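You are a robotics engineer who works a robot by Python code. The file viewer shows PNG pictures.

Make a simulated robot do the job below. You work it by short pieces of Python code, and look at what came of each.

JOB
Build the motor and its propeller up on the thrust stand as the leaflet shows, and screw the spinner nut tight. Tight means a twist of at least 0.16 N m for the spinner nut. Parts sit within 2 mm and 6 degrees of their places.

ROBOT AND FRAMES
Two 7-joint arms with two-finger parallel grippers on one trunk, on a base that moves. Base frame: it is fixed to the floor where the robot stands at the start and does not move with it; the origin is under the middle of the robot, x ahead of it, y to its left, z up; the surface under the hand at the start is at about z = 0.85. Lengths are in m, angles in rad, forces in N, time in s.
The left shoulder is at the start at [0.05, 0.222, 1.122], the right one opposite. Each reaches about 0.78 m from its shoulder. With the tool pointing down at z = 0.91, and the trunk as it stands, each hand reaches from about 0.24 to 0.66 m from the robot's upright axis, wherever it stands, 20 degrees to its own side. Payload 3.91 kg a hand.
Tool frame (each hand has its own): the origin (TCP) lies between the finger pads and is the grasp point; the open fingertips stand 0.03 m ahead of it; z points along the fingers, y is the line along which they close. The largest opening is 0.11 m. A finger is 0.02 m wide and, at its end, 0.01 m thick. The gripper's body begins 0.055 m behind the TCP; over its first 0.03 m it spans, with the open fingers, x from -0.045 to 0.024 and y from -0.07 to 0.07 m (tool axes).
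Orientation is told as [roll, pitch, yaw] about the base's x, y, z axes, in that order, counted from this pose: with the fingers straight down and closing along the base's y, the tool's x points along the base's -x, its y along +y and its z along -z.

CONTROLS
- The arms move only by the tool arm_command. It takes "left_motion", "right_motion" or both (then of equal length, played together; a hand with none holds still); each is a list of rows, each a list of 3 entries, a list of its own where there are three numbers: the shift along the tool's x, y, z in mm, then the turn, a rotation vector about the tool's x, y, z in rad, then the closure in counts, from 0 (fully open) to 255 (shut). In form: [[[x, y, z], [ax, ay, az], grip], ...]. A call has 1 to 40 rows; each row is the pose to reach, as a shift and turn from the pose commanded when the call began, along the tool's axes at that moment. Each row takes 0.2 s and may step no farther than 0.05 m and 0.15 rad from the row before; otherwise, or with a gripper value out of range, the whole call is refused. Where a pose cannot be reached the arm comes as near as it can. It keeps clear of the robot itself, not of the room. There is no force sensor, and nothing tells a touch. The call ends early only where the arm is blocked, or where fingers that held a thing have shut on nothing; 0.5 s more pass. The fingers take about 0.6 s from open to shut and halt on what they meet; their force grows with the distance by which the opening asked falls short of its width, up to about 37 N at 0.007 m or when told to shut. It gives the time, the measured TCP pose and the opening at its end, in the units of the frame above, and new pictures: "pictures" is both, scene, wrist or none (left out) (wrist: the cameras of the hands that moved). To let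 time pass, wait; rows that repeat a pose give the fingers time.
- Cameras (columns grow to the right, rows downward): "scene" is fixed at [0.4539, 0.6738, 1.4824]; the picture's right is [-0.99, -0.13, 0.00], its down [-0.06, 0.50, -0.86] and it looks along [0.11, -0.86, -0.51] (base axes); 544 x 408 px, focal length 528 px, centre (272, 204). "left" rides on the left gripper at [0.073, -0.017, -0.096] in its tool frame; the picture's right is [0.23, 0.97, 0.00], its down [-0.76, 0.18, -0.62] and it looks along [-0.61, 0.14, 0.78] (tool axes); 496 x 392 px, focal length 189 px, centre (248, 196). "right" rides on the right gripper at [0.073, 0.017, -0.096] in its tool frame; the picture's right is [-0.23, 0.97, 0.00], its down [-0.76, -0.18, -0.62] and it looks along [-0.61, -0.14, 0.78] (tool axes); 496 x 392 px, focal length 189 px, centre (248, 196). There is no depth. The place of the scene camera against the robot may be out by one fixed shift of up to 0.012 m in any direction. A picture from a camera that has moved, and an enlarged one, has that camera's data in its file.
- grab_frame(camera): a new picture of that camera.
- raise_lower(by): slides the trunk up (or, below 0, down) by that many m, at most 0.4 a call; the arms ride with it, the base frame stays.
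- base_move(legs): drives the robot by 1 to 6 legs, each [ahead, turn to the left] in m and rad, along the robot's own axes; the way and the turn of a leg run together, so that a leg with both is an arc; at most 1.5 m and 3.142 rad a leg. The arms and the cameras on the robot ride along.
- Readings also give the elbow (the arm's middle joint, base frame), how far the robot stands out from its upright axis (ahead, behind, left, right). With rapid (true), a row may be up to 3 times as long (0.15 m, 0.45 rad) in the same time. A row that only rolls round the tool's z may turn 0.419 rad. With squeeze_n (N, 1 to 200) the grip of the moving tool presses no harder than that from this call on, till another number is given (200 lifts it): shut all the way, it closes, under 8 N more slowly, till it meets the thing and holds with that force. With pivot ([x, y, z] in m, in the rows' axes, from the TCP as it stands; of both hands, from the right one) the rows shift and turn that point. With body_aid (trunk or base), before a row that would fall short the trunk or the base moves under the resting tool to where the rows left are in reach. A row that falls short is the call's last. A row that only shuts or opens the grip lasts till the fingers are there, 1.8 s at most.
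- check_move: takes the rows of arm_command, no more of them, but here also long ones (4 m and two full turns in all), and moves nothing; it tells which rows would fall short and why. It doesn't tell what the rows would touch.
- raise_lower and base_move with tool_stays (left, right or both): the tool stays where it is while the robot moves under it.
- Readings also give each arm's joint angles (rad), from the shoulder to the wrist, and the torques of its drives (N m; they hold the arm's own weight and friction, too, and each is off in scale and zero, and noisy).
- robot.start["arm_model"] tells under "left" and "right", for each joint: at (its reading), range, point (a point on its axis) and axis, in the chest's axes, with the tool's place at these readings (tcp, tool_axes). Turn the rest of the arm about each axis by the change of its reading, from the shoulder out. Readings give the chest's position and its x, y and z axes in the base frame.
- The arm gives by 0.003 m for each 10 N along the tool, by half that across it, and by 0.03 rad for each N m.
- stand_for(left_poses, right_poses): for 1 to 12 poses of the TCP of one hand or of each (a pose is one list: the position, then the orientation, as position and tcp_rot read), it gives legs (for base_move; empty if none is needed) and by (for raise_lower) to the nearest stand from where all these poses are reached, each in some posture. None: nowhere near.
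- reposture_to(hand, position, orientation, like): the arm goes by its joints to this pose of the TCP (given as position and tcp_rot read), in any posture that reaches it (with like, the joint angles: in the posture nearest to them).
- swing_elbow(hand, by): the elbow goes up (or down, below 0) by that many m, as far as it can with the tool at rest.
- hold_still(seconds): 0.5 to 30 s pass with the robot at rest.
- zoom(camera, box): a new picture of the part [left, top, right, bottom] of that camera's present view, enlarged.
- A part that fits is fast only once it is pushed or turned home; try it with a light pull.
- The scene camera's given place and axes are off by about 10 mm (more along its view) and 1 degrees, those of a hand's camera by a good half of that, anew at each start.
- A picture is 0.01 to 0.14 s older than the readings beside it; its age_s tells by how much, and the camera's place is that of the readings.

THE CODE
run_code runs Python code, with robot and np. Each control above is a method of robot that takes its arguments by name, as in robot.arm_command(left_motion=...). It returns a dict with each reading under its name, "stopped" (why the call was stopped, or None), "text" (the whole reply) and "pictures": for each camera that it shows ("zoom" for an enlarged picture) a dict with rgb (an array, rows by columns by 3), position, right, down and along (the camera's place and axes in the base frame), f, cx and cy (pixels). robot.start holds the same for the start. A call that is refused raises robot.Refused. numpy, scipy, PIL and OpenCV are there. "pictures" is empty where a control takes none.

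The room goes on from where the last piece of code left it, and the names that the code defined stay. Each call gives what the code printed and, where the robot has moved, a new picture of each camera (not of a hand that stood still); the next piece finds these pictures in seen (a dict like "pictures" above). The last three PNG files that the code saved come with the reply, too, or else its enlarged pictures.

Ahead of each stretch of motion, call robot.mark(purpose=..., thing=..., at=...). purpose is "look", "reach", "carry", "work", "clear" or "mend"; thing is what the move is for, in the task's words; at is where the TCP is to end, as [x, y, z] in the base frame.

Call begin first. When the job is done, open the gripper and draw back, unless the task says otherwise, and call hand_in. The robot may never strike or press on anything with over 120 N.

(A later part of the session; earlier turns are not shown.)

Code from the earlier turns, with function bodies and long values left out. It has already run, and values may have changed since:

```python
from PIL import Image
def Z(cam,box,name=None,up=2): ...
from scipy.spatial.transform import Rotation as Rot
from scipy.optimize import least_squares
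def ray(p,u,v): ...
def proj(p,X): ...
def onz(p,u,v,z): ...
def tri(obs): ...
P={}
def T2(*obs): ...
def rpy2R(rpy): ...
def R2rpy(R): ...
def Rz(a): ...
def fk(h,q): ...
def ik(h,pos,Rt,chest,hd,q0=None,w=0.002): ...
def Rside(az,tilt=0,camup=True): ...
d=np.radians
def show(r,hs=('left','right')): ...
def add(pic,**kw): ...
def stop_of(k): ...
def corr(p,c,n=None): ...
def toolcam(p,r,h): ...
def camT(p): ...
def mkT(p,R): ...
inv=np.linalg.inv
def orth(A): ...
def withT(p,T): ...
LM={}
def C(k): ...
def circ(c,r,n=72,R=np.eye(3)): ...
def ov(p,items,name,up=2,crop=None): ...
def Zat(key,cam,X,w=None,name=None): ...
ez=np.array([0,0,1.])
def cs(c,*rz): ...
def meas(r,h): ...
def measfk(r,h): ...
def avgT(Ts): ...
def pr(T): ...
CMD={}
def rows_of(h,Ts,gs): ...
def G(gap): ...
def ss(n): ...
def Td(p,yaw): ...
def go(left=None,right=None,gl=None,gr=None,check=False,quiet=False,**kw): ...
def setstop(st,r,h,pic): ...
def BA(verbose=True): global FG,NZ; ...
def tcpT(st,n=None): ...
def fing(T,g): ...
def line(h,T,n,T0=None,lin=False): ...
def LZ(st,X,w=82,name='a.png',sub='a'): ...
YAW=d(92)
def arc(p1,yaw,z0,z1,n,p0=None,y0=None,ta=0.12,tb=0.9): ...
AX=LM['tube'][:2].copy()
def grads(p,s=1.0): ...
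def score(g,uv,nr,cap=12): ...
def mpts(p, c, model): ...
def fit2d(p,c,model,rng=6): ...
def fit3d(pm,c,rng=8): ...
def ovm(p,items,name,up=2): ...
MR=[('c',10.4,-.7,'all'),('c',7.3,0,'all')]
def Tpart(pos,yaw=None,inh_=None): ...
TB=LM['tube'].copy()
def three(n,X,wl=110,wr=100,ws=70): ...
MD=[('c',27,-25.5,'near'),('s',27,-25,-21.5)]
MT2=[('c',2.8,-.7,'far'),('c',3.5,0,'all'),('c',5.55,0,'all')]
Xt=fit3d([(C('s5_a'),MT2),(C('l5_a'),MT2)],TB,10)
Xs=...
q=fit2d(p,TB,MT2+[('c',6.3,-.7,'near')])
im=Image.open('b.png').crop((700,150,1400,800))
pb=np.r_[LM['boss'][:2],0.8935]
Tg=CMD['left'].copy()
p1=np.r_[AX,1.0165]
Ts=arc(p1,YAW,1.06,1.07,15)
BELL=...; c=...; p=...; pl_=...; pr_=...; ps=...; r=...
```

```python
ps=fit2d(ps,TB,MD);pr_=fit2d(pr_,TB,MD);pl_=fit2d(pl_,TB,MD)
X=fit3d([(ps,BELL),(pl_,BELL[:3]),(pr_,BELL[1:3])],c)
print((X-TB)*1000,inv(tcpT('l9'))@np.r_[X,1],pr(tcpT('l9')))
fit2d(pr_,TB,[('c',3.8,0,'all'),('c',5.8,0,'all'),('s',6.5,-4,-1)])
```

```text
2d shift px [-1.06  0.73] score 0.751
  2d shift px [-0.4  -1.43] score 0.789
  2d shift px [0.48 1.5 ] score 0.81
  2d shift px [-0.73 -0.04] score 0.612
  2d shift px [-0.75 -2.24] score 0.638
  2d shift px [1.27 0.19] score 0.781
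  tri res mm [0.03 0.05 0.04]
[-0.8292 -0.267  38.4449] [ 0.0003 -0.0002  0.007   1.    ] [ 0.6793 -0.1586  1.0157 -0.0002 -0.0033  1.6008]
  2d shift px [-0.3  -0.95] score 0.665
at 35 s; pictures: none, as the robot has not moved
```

```python
def sh(T,v):
    T=T.copy();T[:3,3]+=np.array(v)/1000;return T
T0=sh(CMD['left'],np.r_[-(X-TB)[:2]*1000,0])
robot.mark(purpose='carry',thing='motor bell',at=sh(T0,[0,0,-30.5])[:3,3].tolist())
r=go([sh(T0,[0,0,-z]) for z in (2,5,8,10.5,13,15.5,18.5)])
if r['left_joint torques'][0]>12.3:
    r=go([sh(T0,[0,0,-z]) for z in (21.5,25,28,30.5,33,35)])
pl_,pr_,ps=three(10,TB-ez*.002,140,120,80)
c=(tcpT('l10')@[0.0003,-.0002,.007,1])[:3]
ps=fit2d(ps,TB,MD);pr_=fit2d(pr_,TB,MD)
X=fit3d([(ps,BELL),(pr_,BELL[1:3])],c);print((X-TB)*1000)
for p,nm in ((pr_,'b.png'),(ps,'c.png')): ovm(p,[(X,BELL),(TB,MD)],nm)
```

```text
stopped: None t 36.8 chest [0.2167, -0.0176, 1.1919]
left [0.6821, -0.1578, 0.9981] [-0.002, -0.004, 1.602] gap 0.05 
   q [1.782, -0.061, -1.922, 1.134, -1.22, 1.344, -0.251] 
   tq [14.41, 0.82, 5.5, -2.55, -0.08, -0.07, 0.01] elbow [0.5847, 0.1068, 1.2498]
left cmd [ 0.6812 -0.1584  0.998   0.      0.      1.6057] fk [ 0.6813 -0.1582  0.9986 -0.0018 -0.0029  1.6019]
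stopped: None t 38.2 chest [0.216, -0.0191, 1.1914]
left [0.6803, -0.1585, 0.9862] [-0.002, -0.003, 1.602] gap 0.05 
   q [1.759, -0.063, -1.934, 1.131, -1.234, 1.323, -0.251] 
   tq [10.72, 0.58, 3.28, -1.86, -0.49, -0.43, 0.04] elbow [0.586, 0.1038, 1.241]
left cmd [ 0.6812 -0.1584  0.9815  0.      0.      1.6057] fk [ 0.6815 -0.1595  0.9858 -0.0027 -0.0012  1.6018]
  2d shift px [-1.05  0.91] score 0.688
  2d shift px [ 2.34 -0.05] score 0.781
  2d shift px [3.33 2.46] score 0.638
  2d shift px [-2.86  3.4 ] score 0.666
  tri res mm [0.01 0.01]
[0.0952 0.1592 8.3539]
at 38 s; pictures: scene, left, b.png, c.png
```

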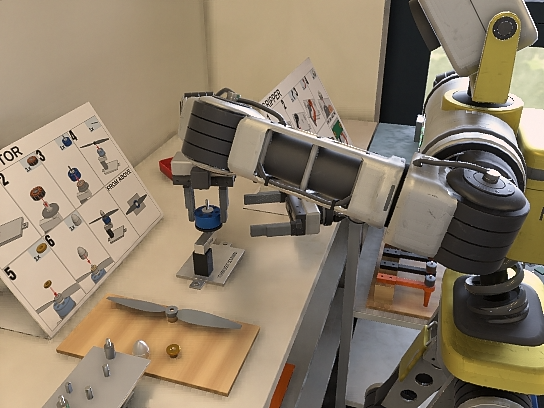

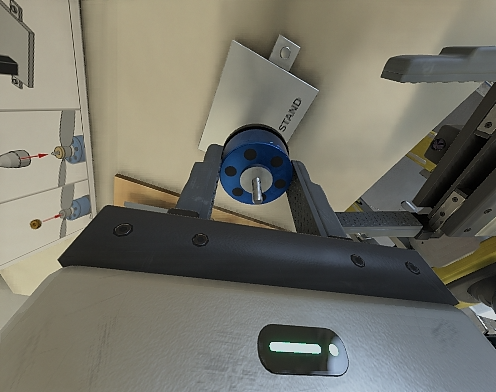

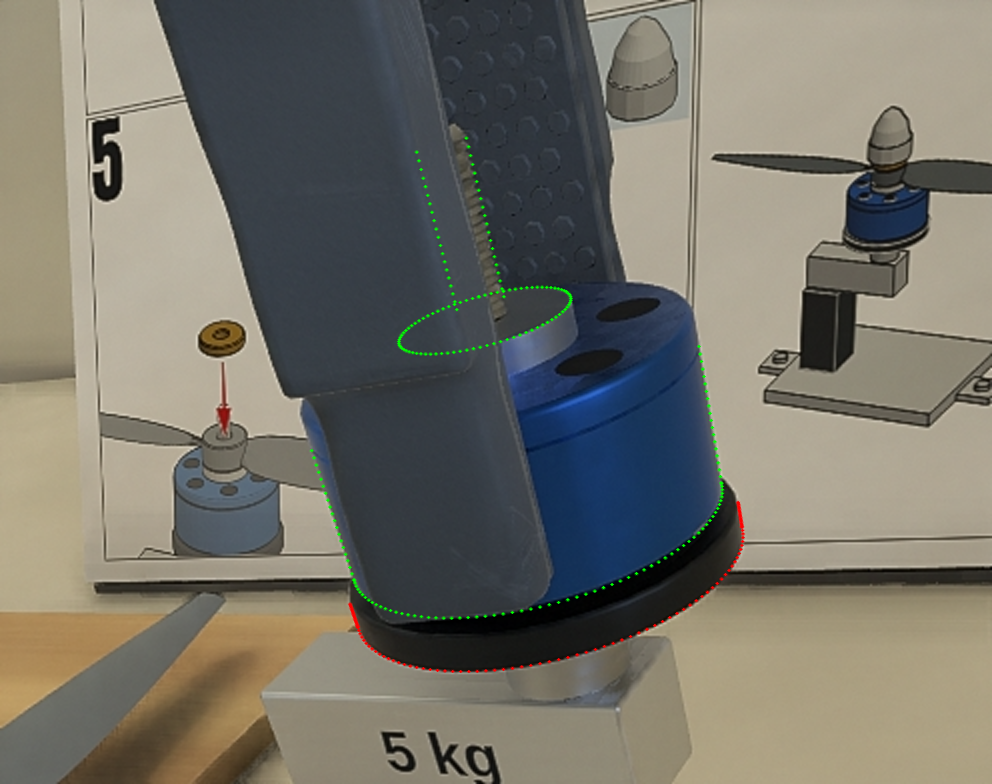

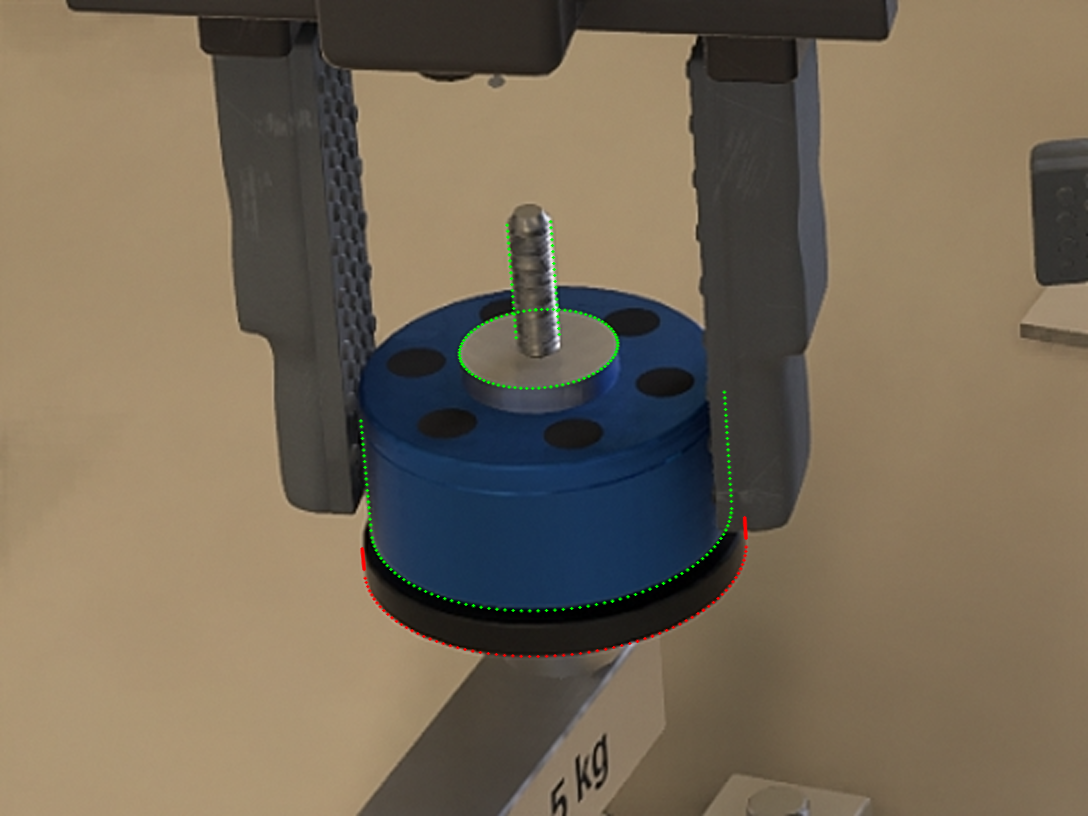

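```python
XB=X.copy()
robot.mark(purpose='work',thing='motor bell',at=sh(T0,[0,0,-30.5])[:3,3].tolist())
r=go([sh(T0,[0,0,-z]) for z in (38,40.5)])
fit2d(C('s10_a'),XB,BELL)
fit2d(Zat('s11_a','scene',TB-ez*.002,80),XB,BELL)
r=go([sh(T0,[0,0,-z]) for z in (36,31,28,26.8)])
fit2d(Zat('s12_a','scene',TB-ez*.002,80,'a.png'),XB,BELL,14)
```

```text
stopped: None t 38.8 chest [0.215, -0.0177, 1.1914]
left [0.6802, -0.1584, 0.9862] [-0.004, 0.002, 1.603] gap 0.05 
   q [1.758, -0.061, -1.934, 1.133, -1.237, 1.319, -0.25] 
   tq [6.19, 0.13, 0.53, 0.0, -0.24, -0.3, 0.13] elbow [0.5858, 0.1062, 1.2395]
left cmd [ 0.6812 -0.1584  0.976   0.      0.      1.6057] fk [ 0.6812 -0.1581  0.9857 -0.0055  0.0019  1.6022]
  2d shift px [-0.97  0.74] score 0.637
  2d shift px [-0.96  0.75] score 0.637
stopped: None t 39.9 chest [0.2165, -0.0176, 1.191]
left [0.6814, -0.1583, 0.9897] [-0.002, -0.002, 1.601] gap 0.05 
   q [1.766, -0.061, -1.927, 1.134, -1.23, 1.333, -0.25] 
   tq [15.04, 1.75, 5.61, -2.39, -0.18, 0.07, 0.02] elbow [0.5849, 0.1062, 1.2427]
left cmd [ 0.6812 -0.1584  0.9897  0.      0.      1.6057] fk [ 0.6809 -0.1578  0.9895  0.0004 -0.0027  1.6016]
  2d shift px [ -2.6  -12.62] score 0.635
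at 40 s; pictures: scene, right, left, a.png
```

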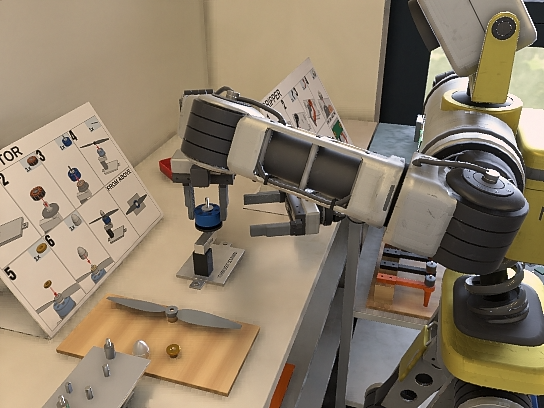

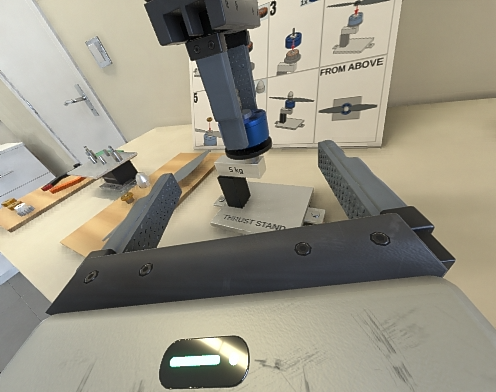

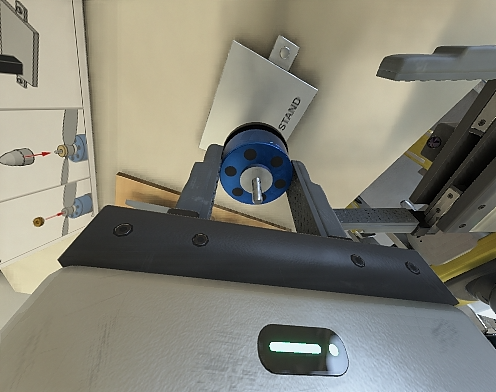

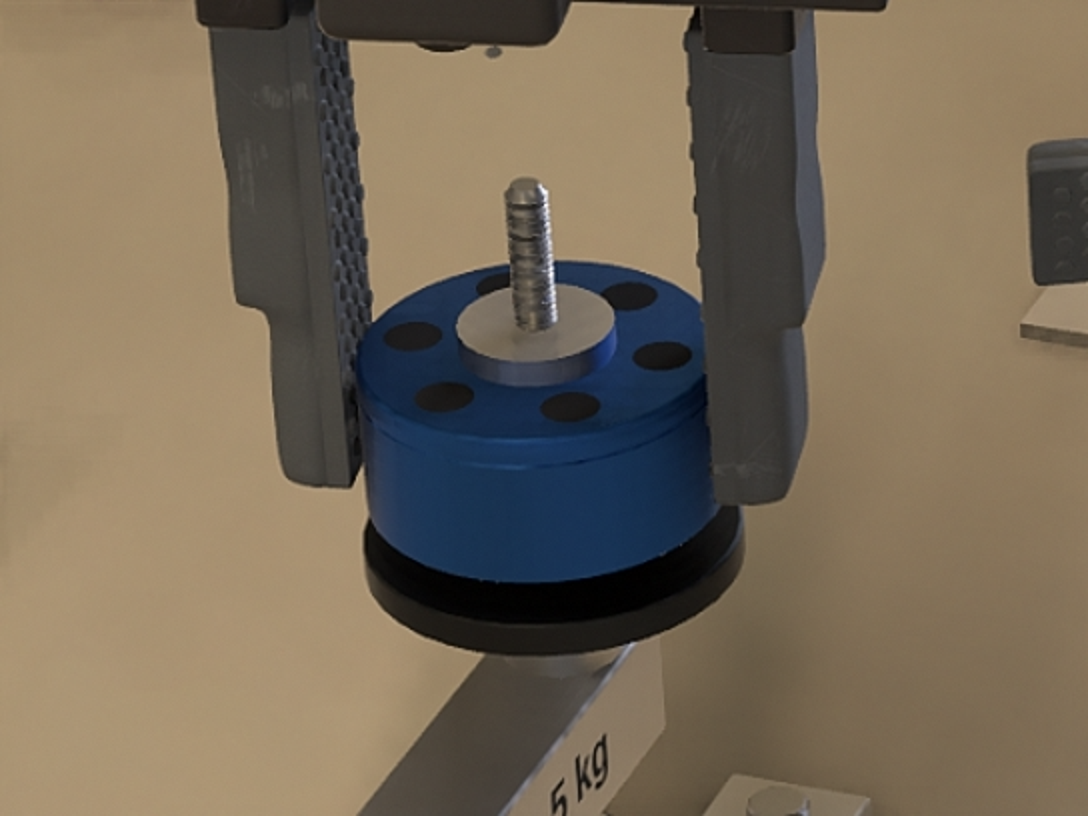

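```python
p=Zat('s_hub','scene',LM['hub'],45)
ov(p,cs(LM['hub'],(3.3,-.6),(10.5,-.5),(10.5,-10),(8,-22.5)),'a.png')
p=Zat('s_w','scene',(LM['washer']+[.026,0,0]),66)
SP=np.array([0.7375,0.0995,0.858])
ov(p,cs(LM['washer'],(3.3,-.6),(11,-.5),(11,-4),(7,-14.5))+cs(SP,(14,0),(14,12),(1,32)),'b.png')
ov(C('l8_sp'),cs(SP,(14,0),(14,12),(1,32)),'c.png')
```

```text
at 40 s; pictures: a.png, b.png, c.png
```

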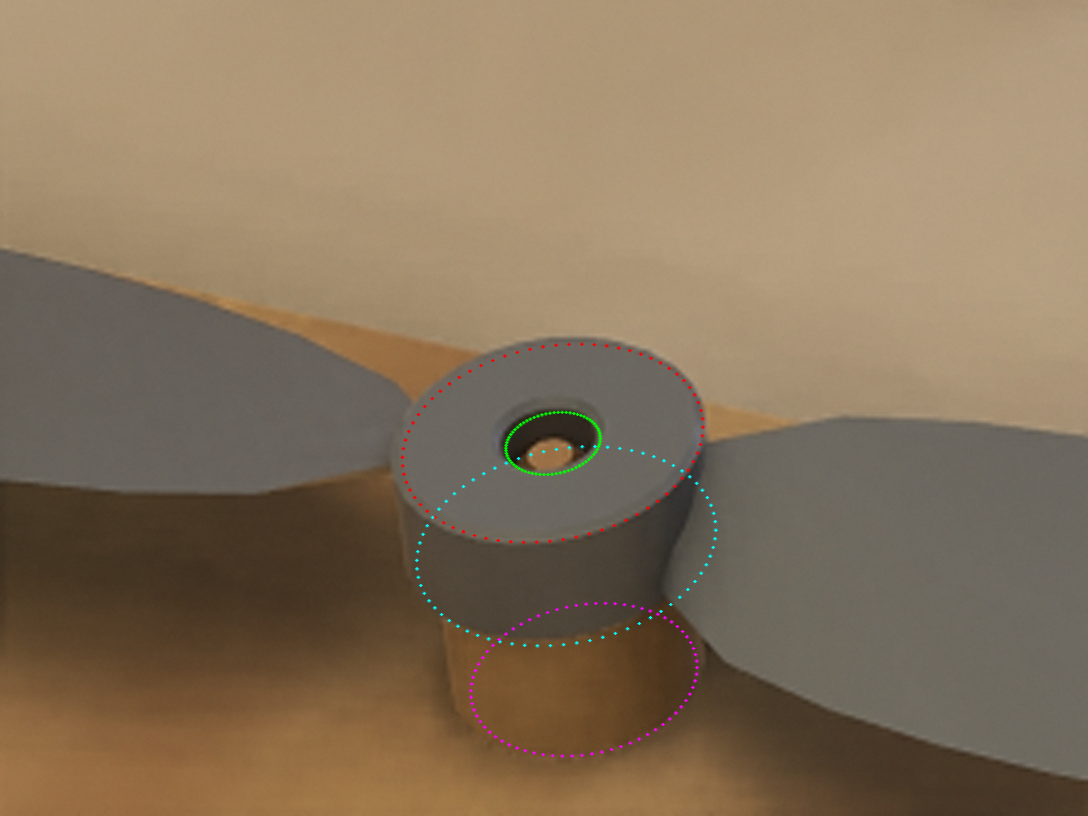

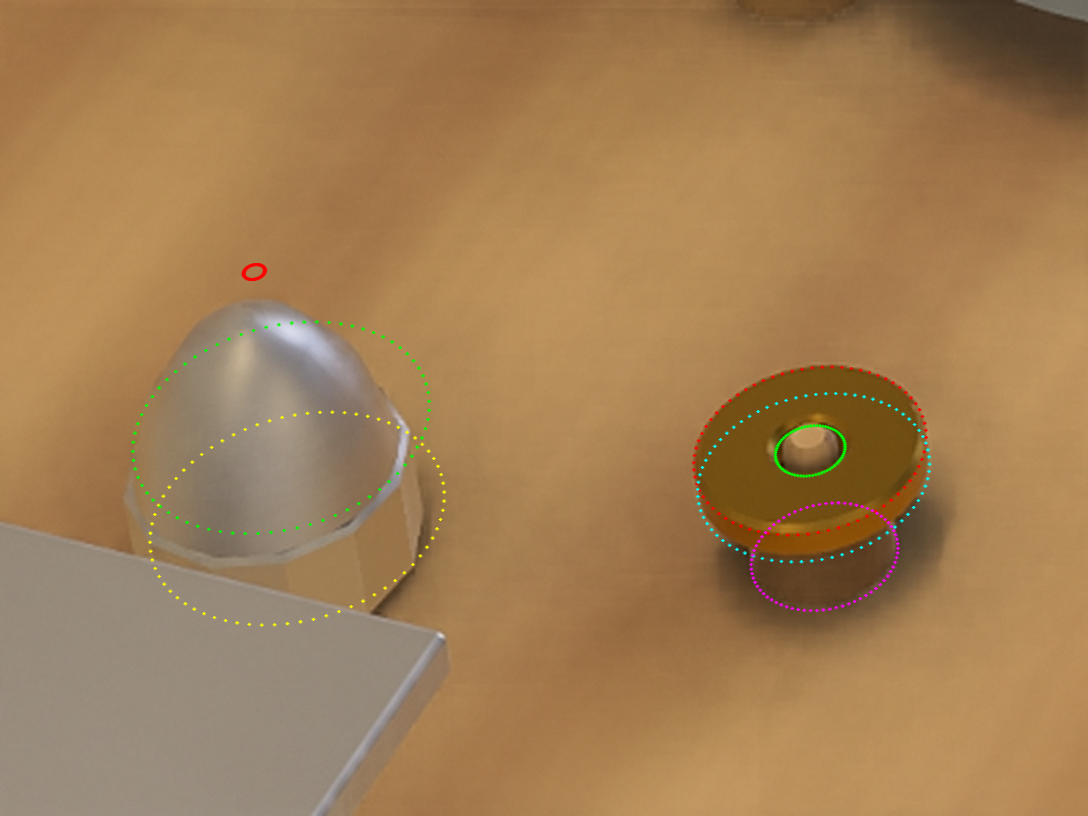

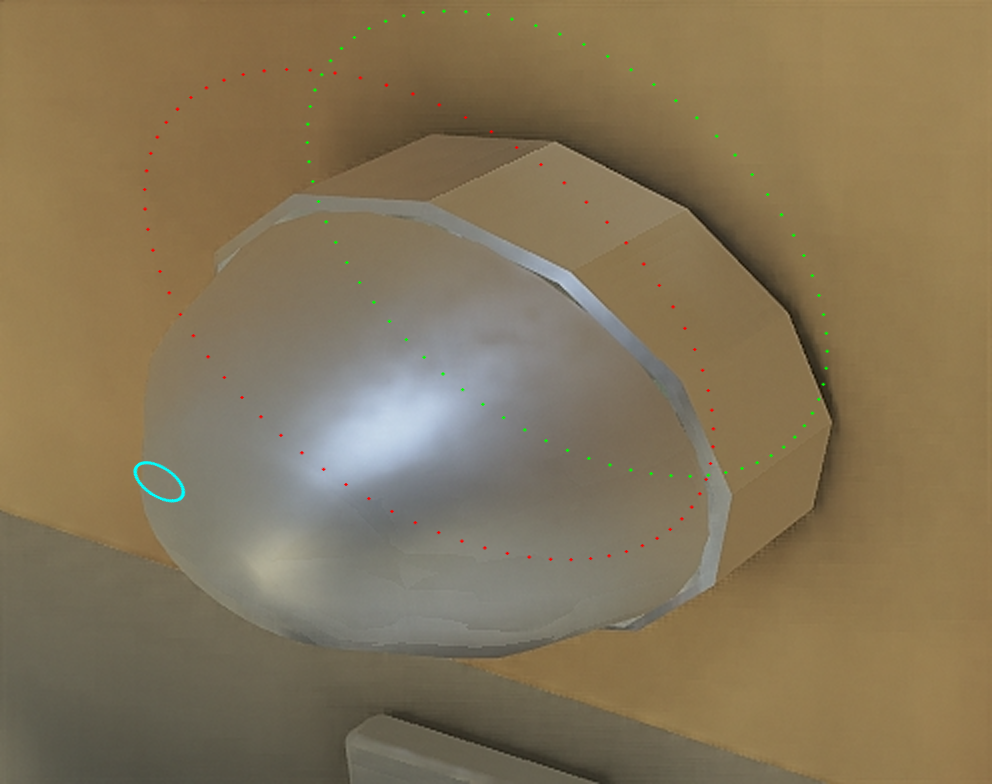

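```python
def spfit(obs,c0,z0=0.858):
    def f(x):
        res=[]
        t=x[3]+np.arange(12)*np.pi/6
        for p,top,pts in obs:
            U=proj(p,np.c_[x[0]+x[2]*np.cos(t),x[1]+x[2]*np.sin(t),np.full(12,x[5]+x[4]*top)])
            for q in np.array(pts)/2:
                e=U-q;res+=list(e[np.argmin((e**2).sum(1))])
        return np.r_[res,(x[5]-z0)/.001]
    best=min((least_squares(f,[c0[0],c0[1],.0135,ph,.011,z0],x_scale=[.001,.001,.001,.1,.001,.001]) for ph in np.linspace(0,.5,6)),key=lambda s:s.cost)
    print(best.x,np.degrees(best.x[3]),np.sqrt(np.mean(best.fun**2)));return best.x
spx=spfit([(C('l8_sp'),1,[(215,254),(293,195),(427,201),(572,271),(683,382),(733,496),(717,585),(640,631)]),(C('l8_sp'),0,[(432,135),(555,142),(688,208),(790,315),(833,422),(815,508)]),(C('s_w'),1,[(124,495),(146,544),(208,566),(286,562),(356,531),(402,482),(410,430)]),(C('s_w'),0,[(424,515),(415,567)])],[.738,.103])
robot.mark(purpose='work',thing='motor bell',at=sh(T0,[0,0,-31])[:3,3].tolist())
r=go([sh(T0,[0,0,-z]) for z in (30,33,35,31.5)],quiet=True)
robot.mark(purpose='clear',thing='motor bell',at=CMD['left'][:3,3].tolist())
r=go([CMD['left']],gl=G(.064),quiet=True)
ph=np.r_[LM['hub'][:2]+[.0003,0],0.9015]
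Ts=arc(ph,d(169.1),1.10,1.03,19)
print(np.array([pr(T) for T in Ts])[:,[0,1,2,5]])
if go(Ts,check=True):
    robot.mark(purpose='reach',thing='propeller',at=ph.tolist())
    r=go(Ts,gl=[G(.064)]*7+[G(.042)]*12);YAW=d(169.1)
    HUB=[('c',11,-.6,'all'),('c',11,-9.3,'near'),('c',4,0,'all')]
    p=LZ('l13',LM['hub'],90);ps=Zat('s13_a','scene',LM['hub'],70)
    q=fit2d(p,LM['hub'],HUB,10);Xh=onz(p,*proj(q,LM['hub']),LM['hub'][2])
    print('in tool',inv(tcpT('l13'))@np.r_[Xh,1],pr(tcpT('l13')))
    ovm(q,[(LM['hub'],HUB)],'a.png');ov(ps,[fing(tcpT('l13'),r['left_finger_gap'])],'b.png')
    p=LZ('r13',TB+ez*.003,120);ovm(p,[(XB,BELL),(TB,MD)],'c.png')
```

```text
[ 0.7368  0.105   0.0135 -0.0743  0.0109  0.8595] -4.256658552901199 0.9634889033934889
[[ 0.6812 -0.1583  0.997   1.6057]
 [ 0.6813 -0.1577  1.0109  1.6057]
 [ 0.6817 -0.1552  1.0271  1.6145]
 [ 0.6827 -0.1494  1.0406  1.6701]
 [ 0.6844 -0.1385  1.0505  1.7484]
 [ 0.6868 -0.1242  1.055   1.8482]
 [ 0.6895 -0.1079  1.055   1.9656]
 [ 0.6923 -0.0905  1.0517  2.0963]
 [ 0.6953 -0.0726  1.0456  2.2352]
 [ 0.6982 -0.0547  1.0371  2.3762]
 [ 0.7011 -0.0373  1.0263  2.5127]
 [ 0.7038 -0.021   1.0132  2.6381]
 [ 0.7061 -0.0067  0.9977  2.7466]
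 [ 0.708   0.0046  0.98    2.8336]
 [ 0.7092  0.012   0.9613  2.8977]
 [ 0.7098  0.0156  0.9441  2.9431]
 [ 0.7101  0.0172  0.9275  2.9514]
 [ 0.7101  0.0176  0.9135  2.9514]
 [ 0.7101  0.0176  0.9015  2.9514]]
every row is in reach
stopped: None t 45.8 chest [0.2166, -0.0182, 1.1913]
left [0.7098, 0.0166, 0.9023] [-0.003, -0.005, 2.947] gap 0.0423 
   q [1.751, 0.387, -2.187, 1.503, -1.333, 1.051, 0.974] 
   tq [14.65, 0.17, 5.16, -1.43, -0.16, -0.12, 0.09] elbow [0.5965, 0.2416, 1.2319]
left cmd [0.7101 0.0176 0.9015 0.     0.     2.9514] fk [ 0.7103  0.0167  0.9003 -0.0022 -0.0056  2.9455]
  2d shift px [-0.21  4.76] score 0.372
in tool [-0.0009 -0.0007  0.021   1.    ] [ 0.7099  0.0167  0.9014 -0.0021 -0.0055  2.9463]
at 46 s; pictures: scene, left, a.png, b.png, c.png
```

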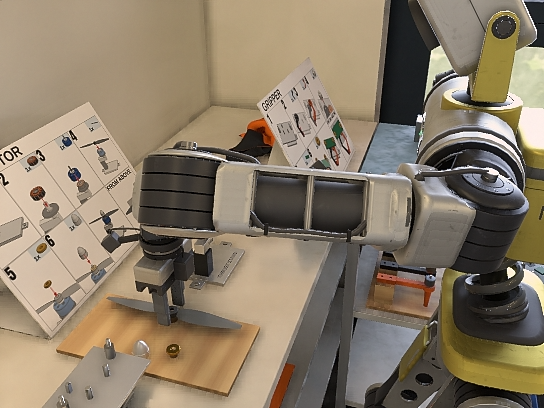

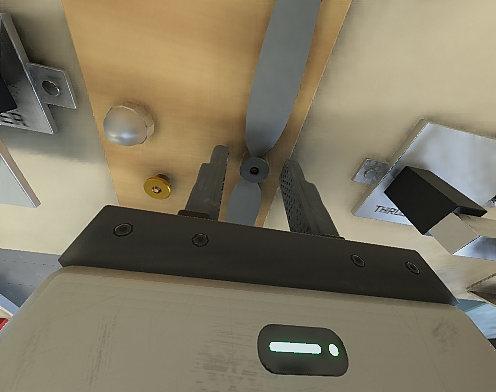

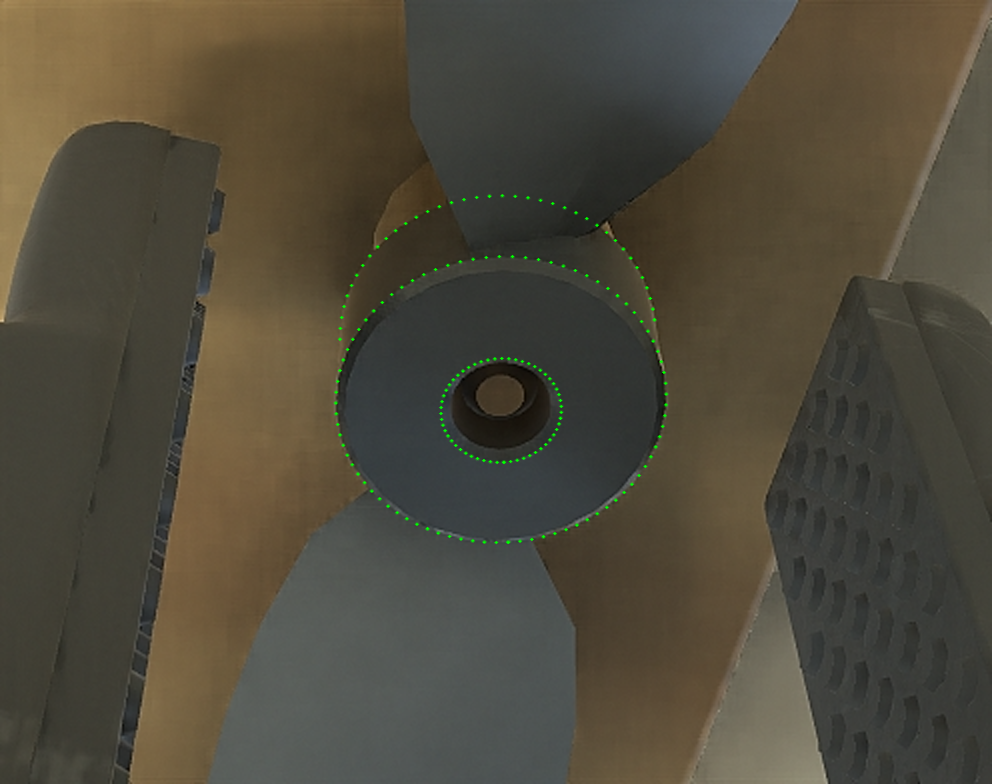

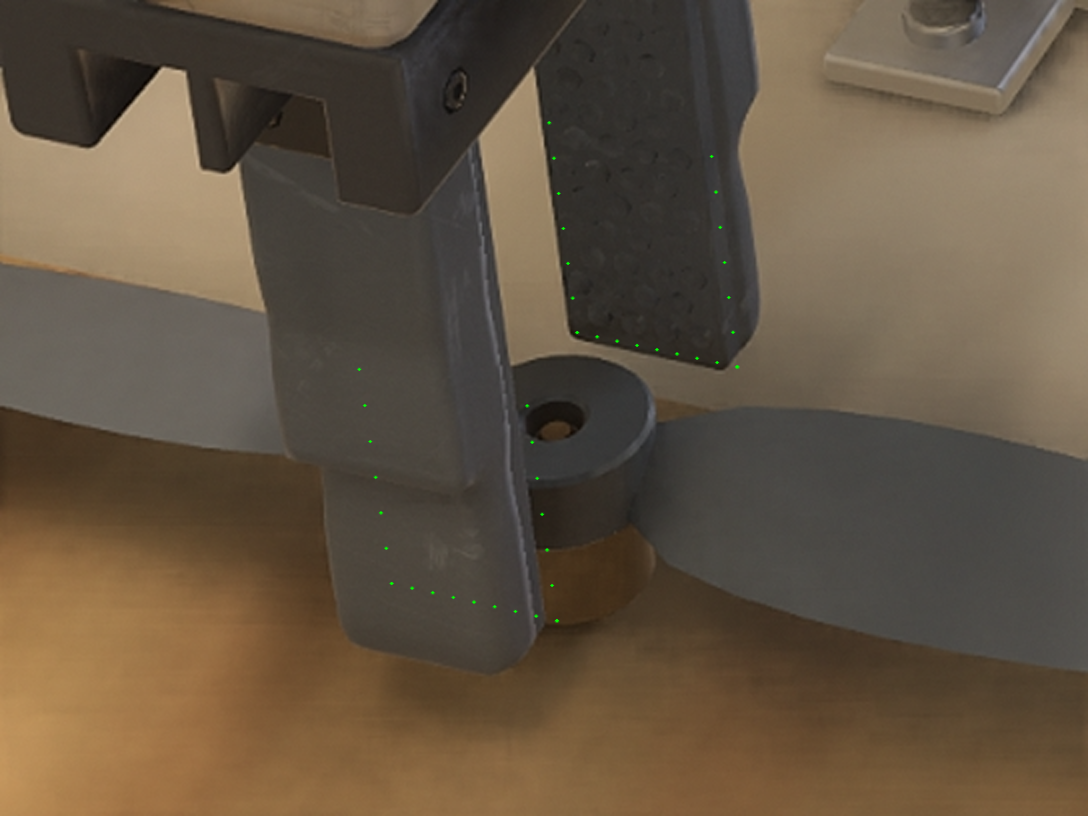

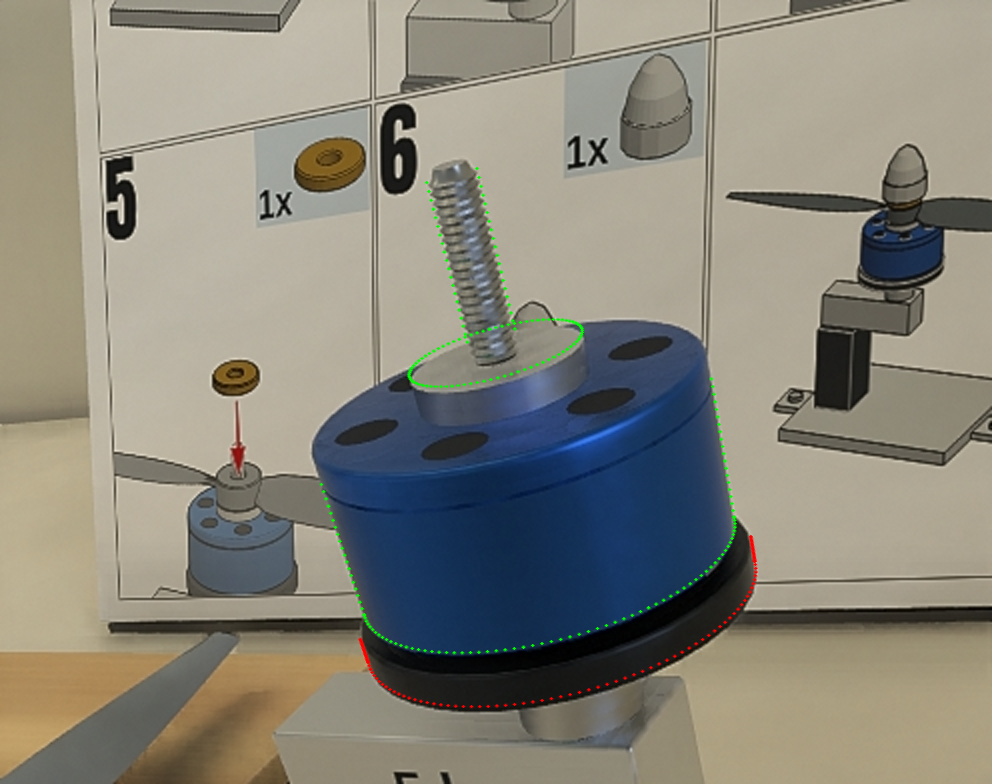

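```python
LZ('r13',XB+ez*.012,44,sub='sh');Image.fromarray(P['r13_sh']['rgb']).resize((992,784),Image.BICUBIC).save('thread.png')
Tg=CMD['left']@mkT([-.0008,-.0007,0],np.eye(3))
robot.mark(purpose='reach',thing='propeller',at=Tg[:3,3].tolist())
r=go([Tg,Tg],gl=[G(.034),255])
p1=np.r_[AX,1.0345]
Ts=arc(p1,d(79.3),1.075,1.085,18,ta=.25)
print(np.array([pr(T) for T in Ts])[:,[0,1,2,5]])
if 0.018<r['left_finger_gap']<0.024 and go(Ts,check=True):
    robot.mark(purpose='carry',thing='propeller',at=p1.tolist())
    r=go(Ts);YAW=d(79.3)
    pl_,pr_,ps=three(14,XB+ez*.018,100,100,70)
    c=(tcpT('l14')@[0,0,.021,1])[:3]
    SH=[('c',11,0,'all'),('s',2.9,2,19)]
    for p,nm in ((pl_,'a.png'),(pr_,'b.png'),(ps,'c.png')): ovm(p,[(c,HUB),(XB,SH)],nm)
```

```text
stopped: None t 46.5 chest [0.2167, -0.018, 1.1913]
left [0.7096, 0.0186, 0.9007] [-0.003, -0.005, 2.947] gap 0.0209 
   q [1.752, 0.393, -2.189, 1.508, -1.335, 1.049, 0.976] 
   tq [14.57, 0.27, 5.59, -1.56, -0.06, -0.03, 0.05] elbow [0.5925, 0.2436, 1.2302]
left cmd [0.7095 0.0184 0.9015 0.     0.     2.9514] fk [ 0.7101  0.0189  0.8999 -0.0017 -0.0056  2.9486]
[[ 0.7095  0.0184  0.9161  2.9514]
 [ 0.7094  0.0181  0.9332  2.9514]
 [ 0.7092  0.0168  0.955   2.9514]
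 [ 0.7084  0.012   0.9828  2.9514]
 [ 0.7062 -0.0014  1.0141  2.9417]
 [ 0.7032 -0.0197  1.0351  2.8347]
 [ 0.6998 -0.0403  1.0493  2.6947]
 [ 0.6966 -0.0598  1.058   2.5306]
 [ 0.6937 -0.0777  1.0633  2.3539]
 [ 0.691  -0.094   1.0664  2.1749]
 [ 0.6886 -0.1088  1.0677  2.0027]
 [ 0.6864 -0.1219  1.0676  1.8453]
 [ 0.6845 -0.1332  1.0662  1.7083]
 [ 0.683  -0.1425  1.0635  1.5948]
 [ 0.6818 -0.1497  1.0596  1.5049]
 [ 0.681  -0.1546  1.0547  1.4359]
 [ 0.6806 -0.1573  1.049   1.384 ]
 [ 0.6804 -0.1586  1.0345  1.384 ]]
every row is in reach
Traceback (most recent call last):
  File "code36", line 11, in <module>
    r=go(Ts);YAW=d(79.3)
  File "code18", line 15, in go
    r=robot.arm_command(**a,**kw);LOG.append(r)
Refused: row 8 steps farther than a row can; nothing moved
at 47 s; pictures: scene, left, thread.png
```

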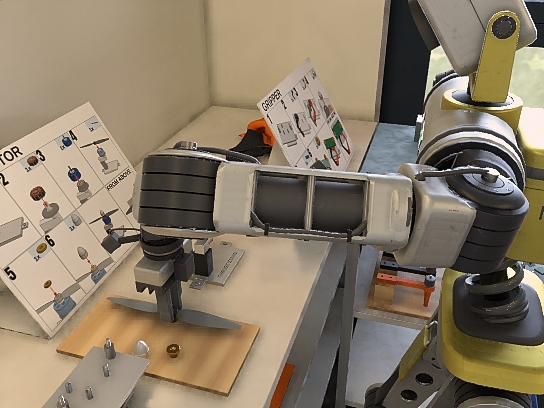

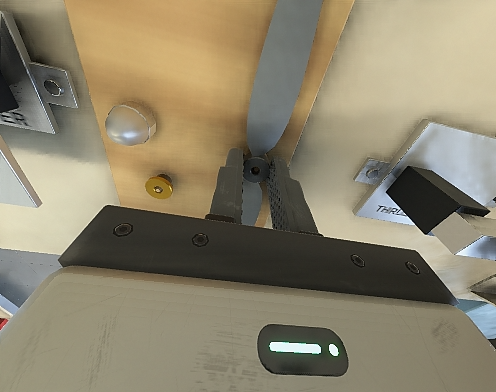

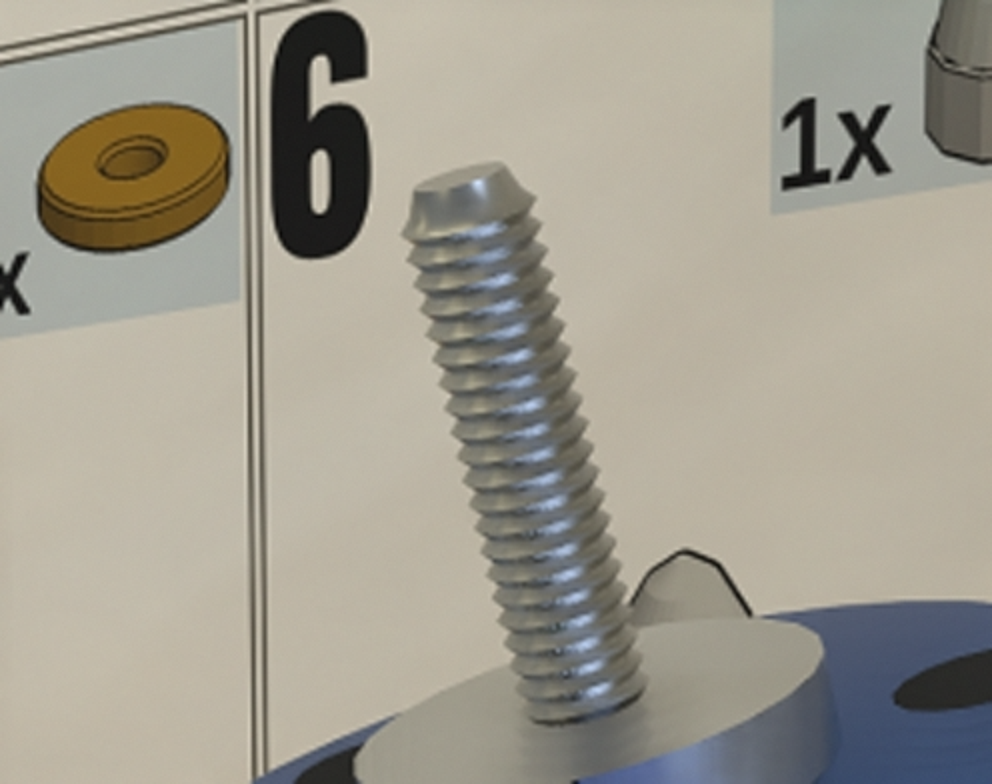

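```python
def ss(n,k=0.75):
    s=np.linspace(0,1,n+1)[1:];return s-k*np.sin(2*np.pi*s)/(2*np.pi)
def maxstep(Ts,h='left'):
    A=[CMD[h]]+Ts
    return max(np.linalg.norm(a[:3,3]-b[:3,3]) for a,b in zip(A,A[1:])),max(Rot.from_matrix(a[:3,:3].T@b[:3,:3]).magnitude() for a,b in zip(A,A[1:]))
def arcn(p1,yaw,z0,z1,n,**k):
    while True:
        Ts=arc(p1,yaw,z0,z1,n,**k);a,b=maxstep(Ts)
        if a<.048 and b<.147: print('rows',n);return Ts
        n+=1
Ts=arcn(p1,d(79.3),1.075,1.085,18,ta=.2)
if go(Ts,check=True):
    robot.mark(purpose='carry',thing='propeller',at=p1.tolist())
    r=go(Ts);YAW=d(79.3)
    pl_,pr_,ps=three(14,XB+ez*.018,100,100,70)
    c=(tcpT('l14')@[0,0,.021,1])[:3]
    SH=[('c',11,0,'all'),('s',2.9,2,19)]
    for p,nm in ((pl_,'a.png'),(pr_,'b.png'),(ps,'c.png')): ovm(p,[(c,HUB),(XB,SH)],nm)
```

```text
rows 24
every row is in reach
stopped: None t 51.7 chest [0.2167, -0.018, 1.1911]
left [0.6799, -0.1597, 1.034] [0.003, -0.006, 1.382] gap 0.0209 
   q [1.803, -0.047, -1.827, 1.122, -1.243, 1.445, -0.471] 
   tq [14.37, 1.53, 5.38, -2.07, -0.12, -0.11, 0.09] elbow [0.5822, 0.1093, 1.2567]
left cmd [ 0.6804 -0.1586  1.0345  0.      0.      1.384 ] fk [ 0.6811 -0.1585  1.0328  0.0034 -0.0055  1.3818]
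at 52 s; pictures: scene, left, a.png, b.png, c.png
```

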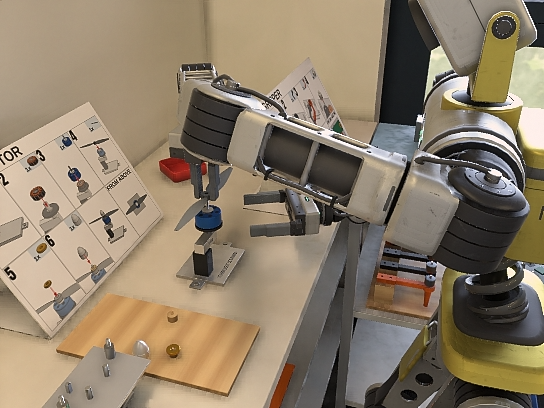

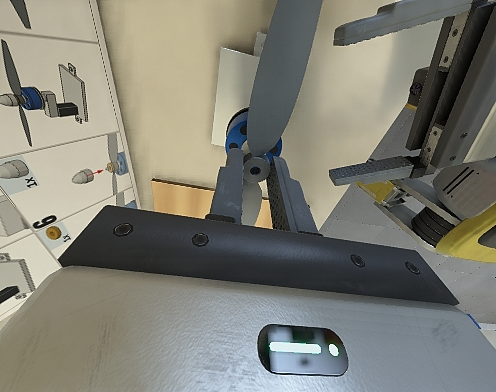

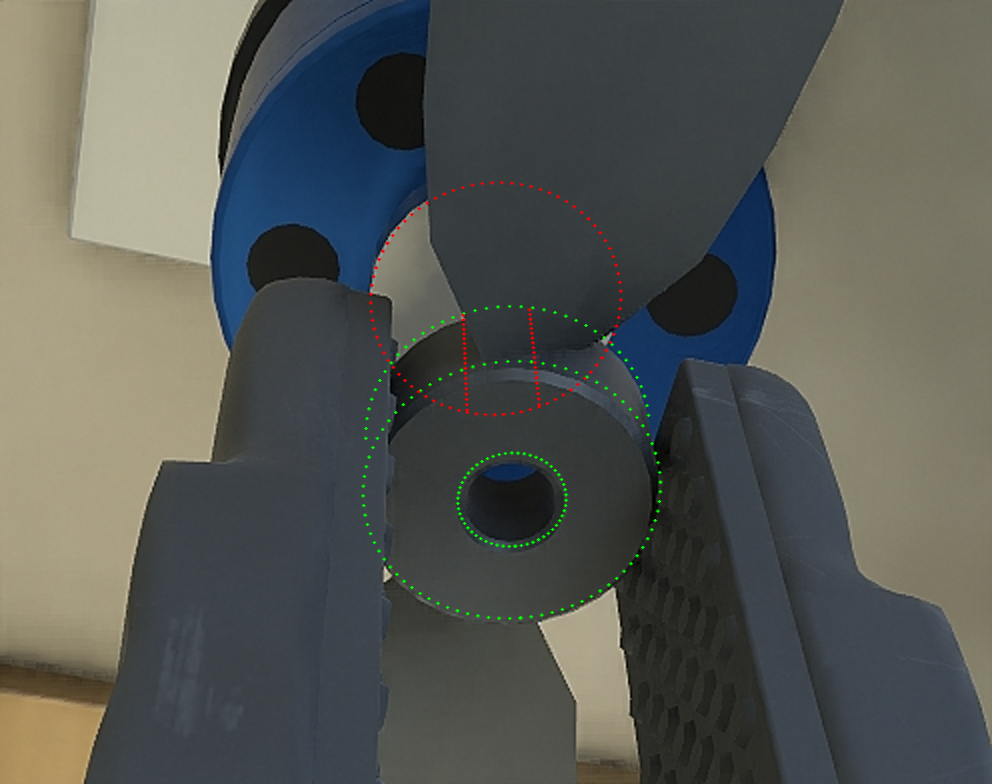

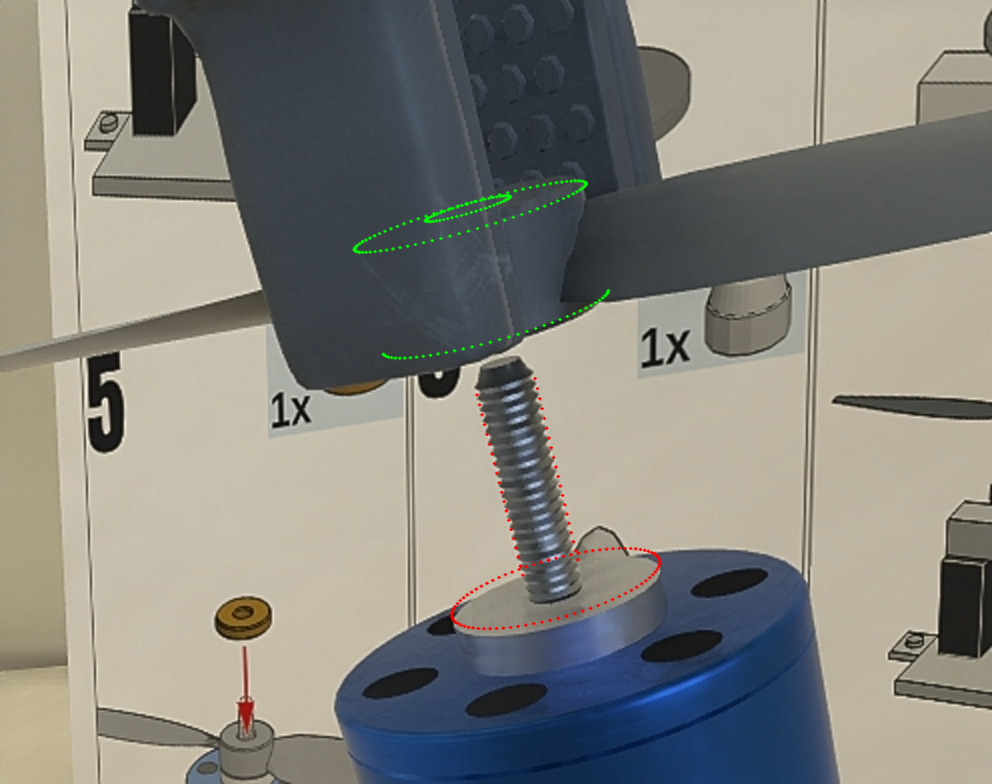

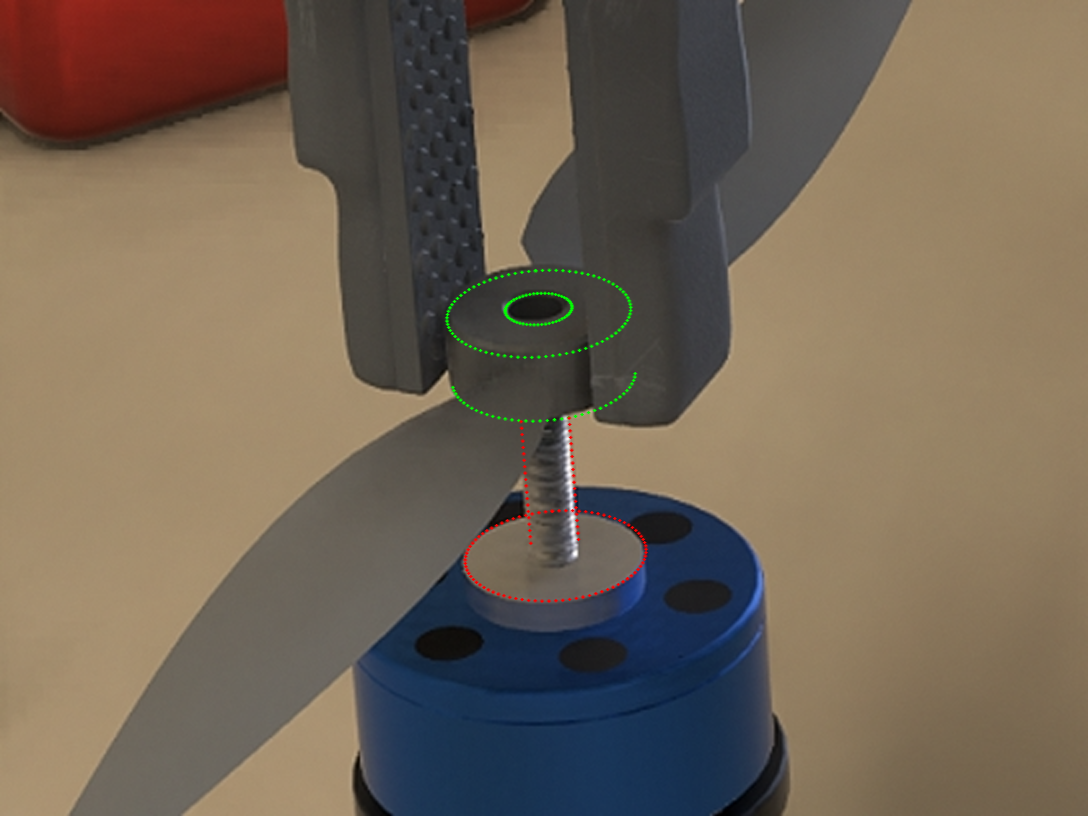

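```python
ps=fit2d(C('s14_a'),XB,SH);pr_=fit2d(C('r14_a'),XB,SH);pl_=fit2d(C('l14_a'),XB,[('c',25.4,-4.7,'all'),('c',11,0,'all')])
X=fit3d([(ps,HUB),(pl_,HUB)],c)
print((X-XB)*1000,inv(tcpT('l14'))@np.r_[X,1],pr(tcpT('l14')))
for p,nm in ((pl_,'a.png'),(pr_,'b.png'),(ps,'c.png')):
    p=dict(p);p['rgb']=np.clip(p['rgb']*1.7,0,255).astype(np.uint8)
    ovm(p,[(X,HUB+[('s',11,-9,-1)]),(XB,SH+[('c',25.4,-4.7,'all')]),(np.r_[X[:2],XB[2]],[('c',2,21.7,'all')])],nm)
```

```text
2d shift px [-0.76  0.99] score 0.599
  2d shift px [0.66 3.79] score 0.604
  2d shift px [-0.46 -1.61] score 0.274
  2d shift px [-1.31 -3.13] score 0.355
  2d shift px [-0.01  5.02] score 0.386
  tri res mm [0.08 0.08]
[-0.007  -0.2777 34.9667] [-0.0003 -0.      0.02    1.    ] [ 0.6804 -0.1591  1.0336  0.0032 -0.0054  1.3818]
at 52 s; pictures: a.png, b.png, c.png
```

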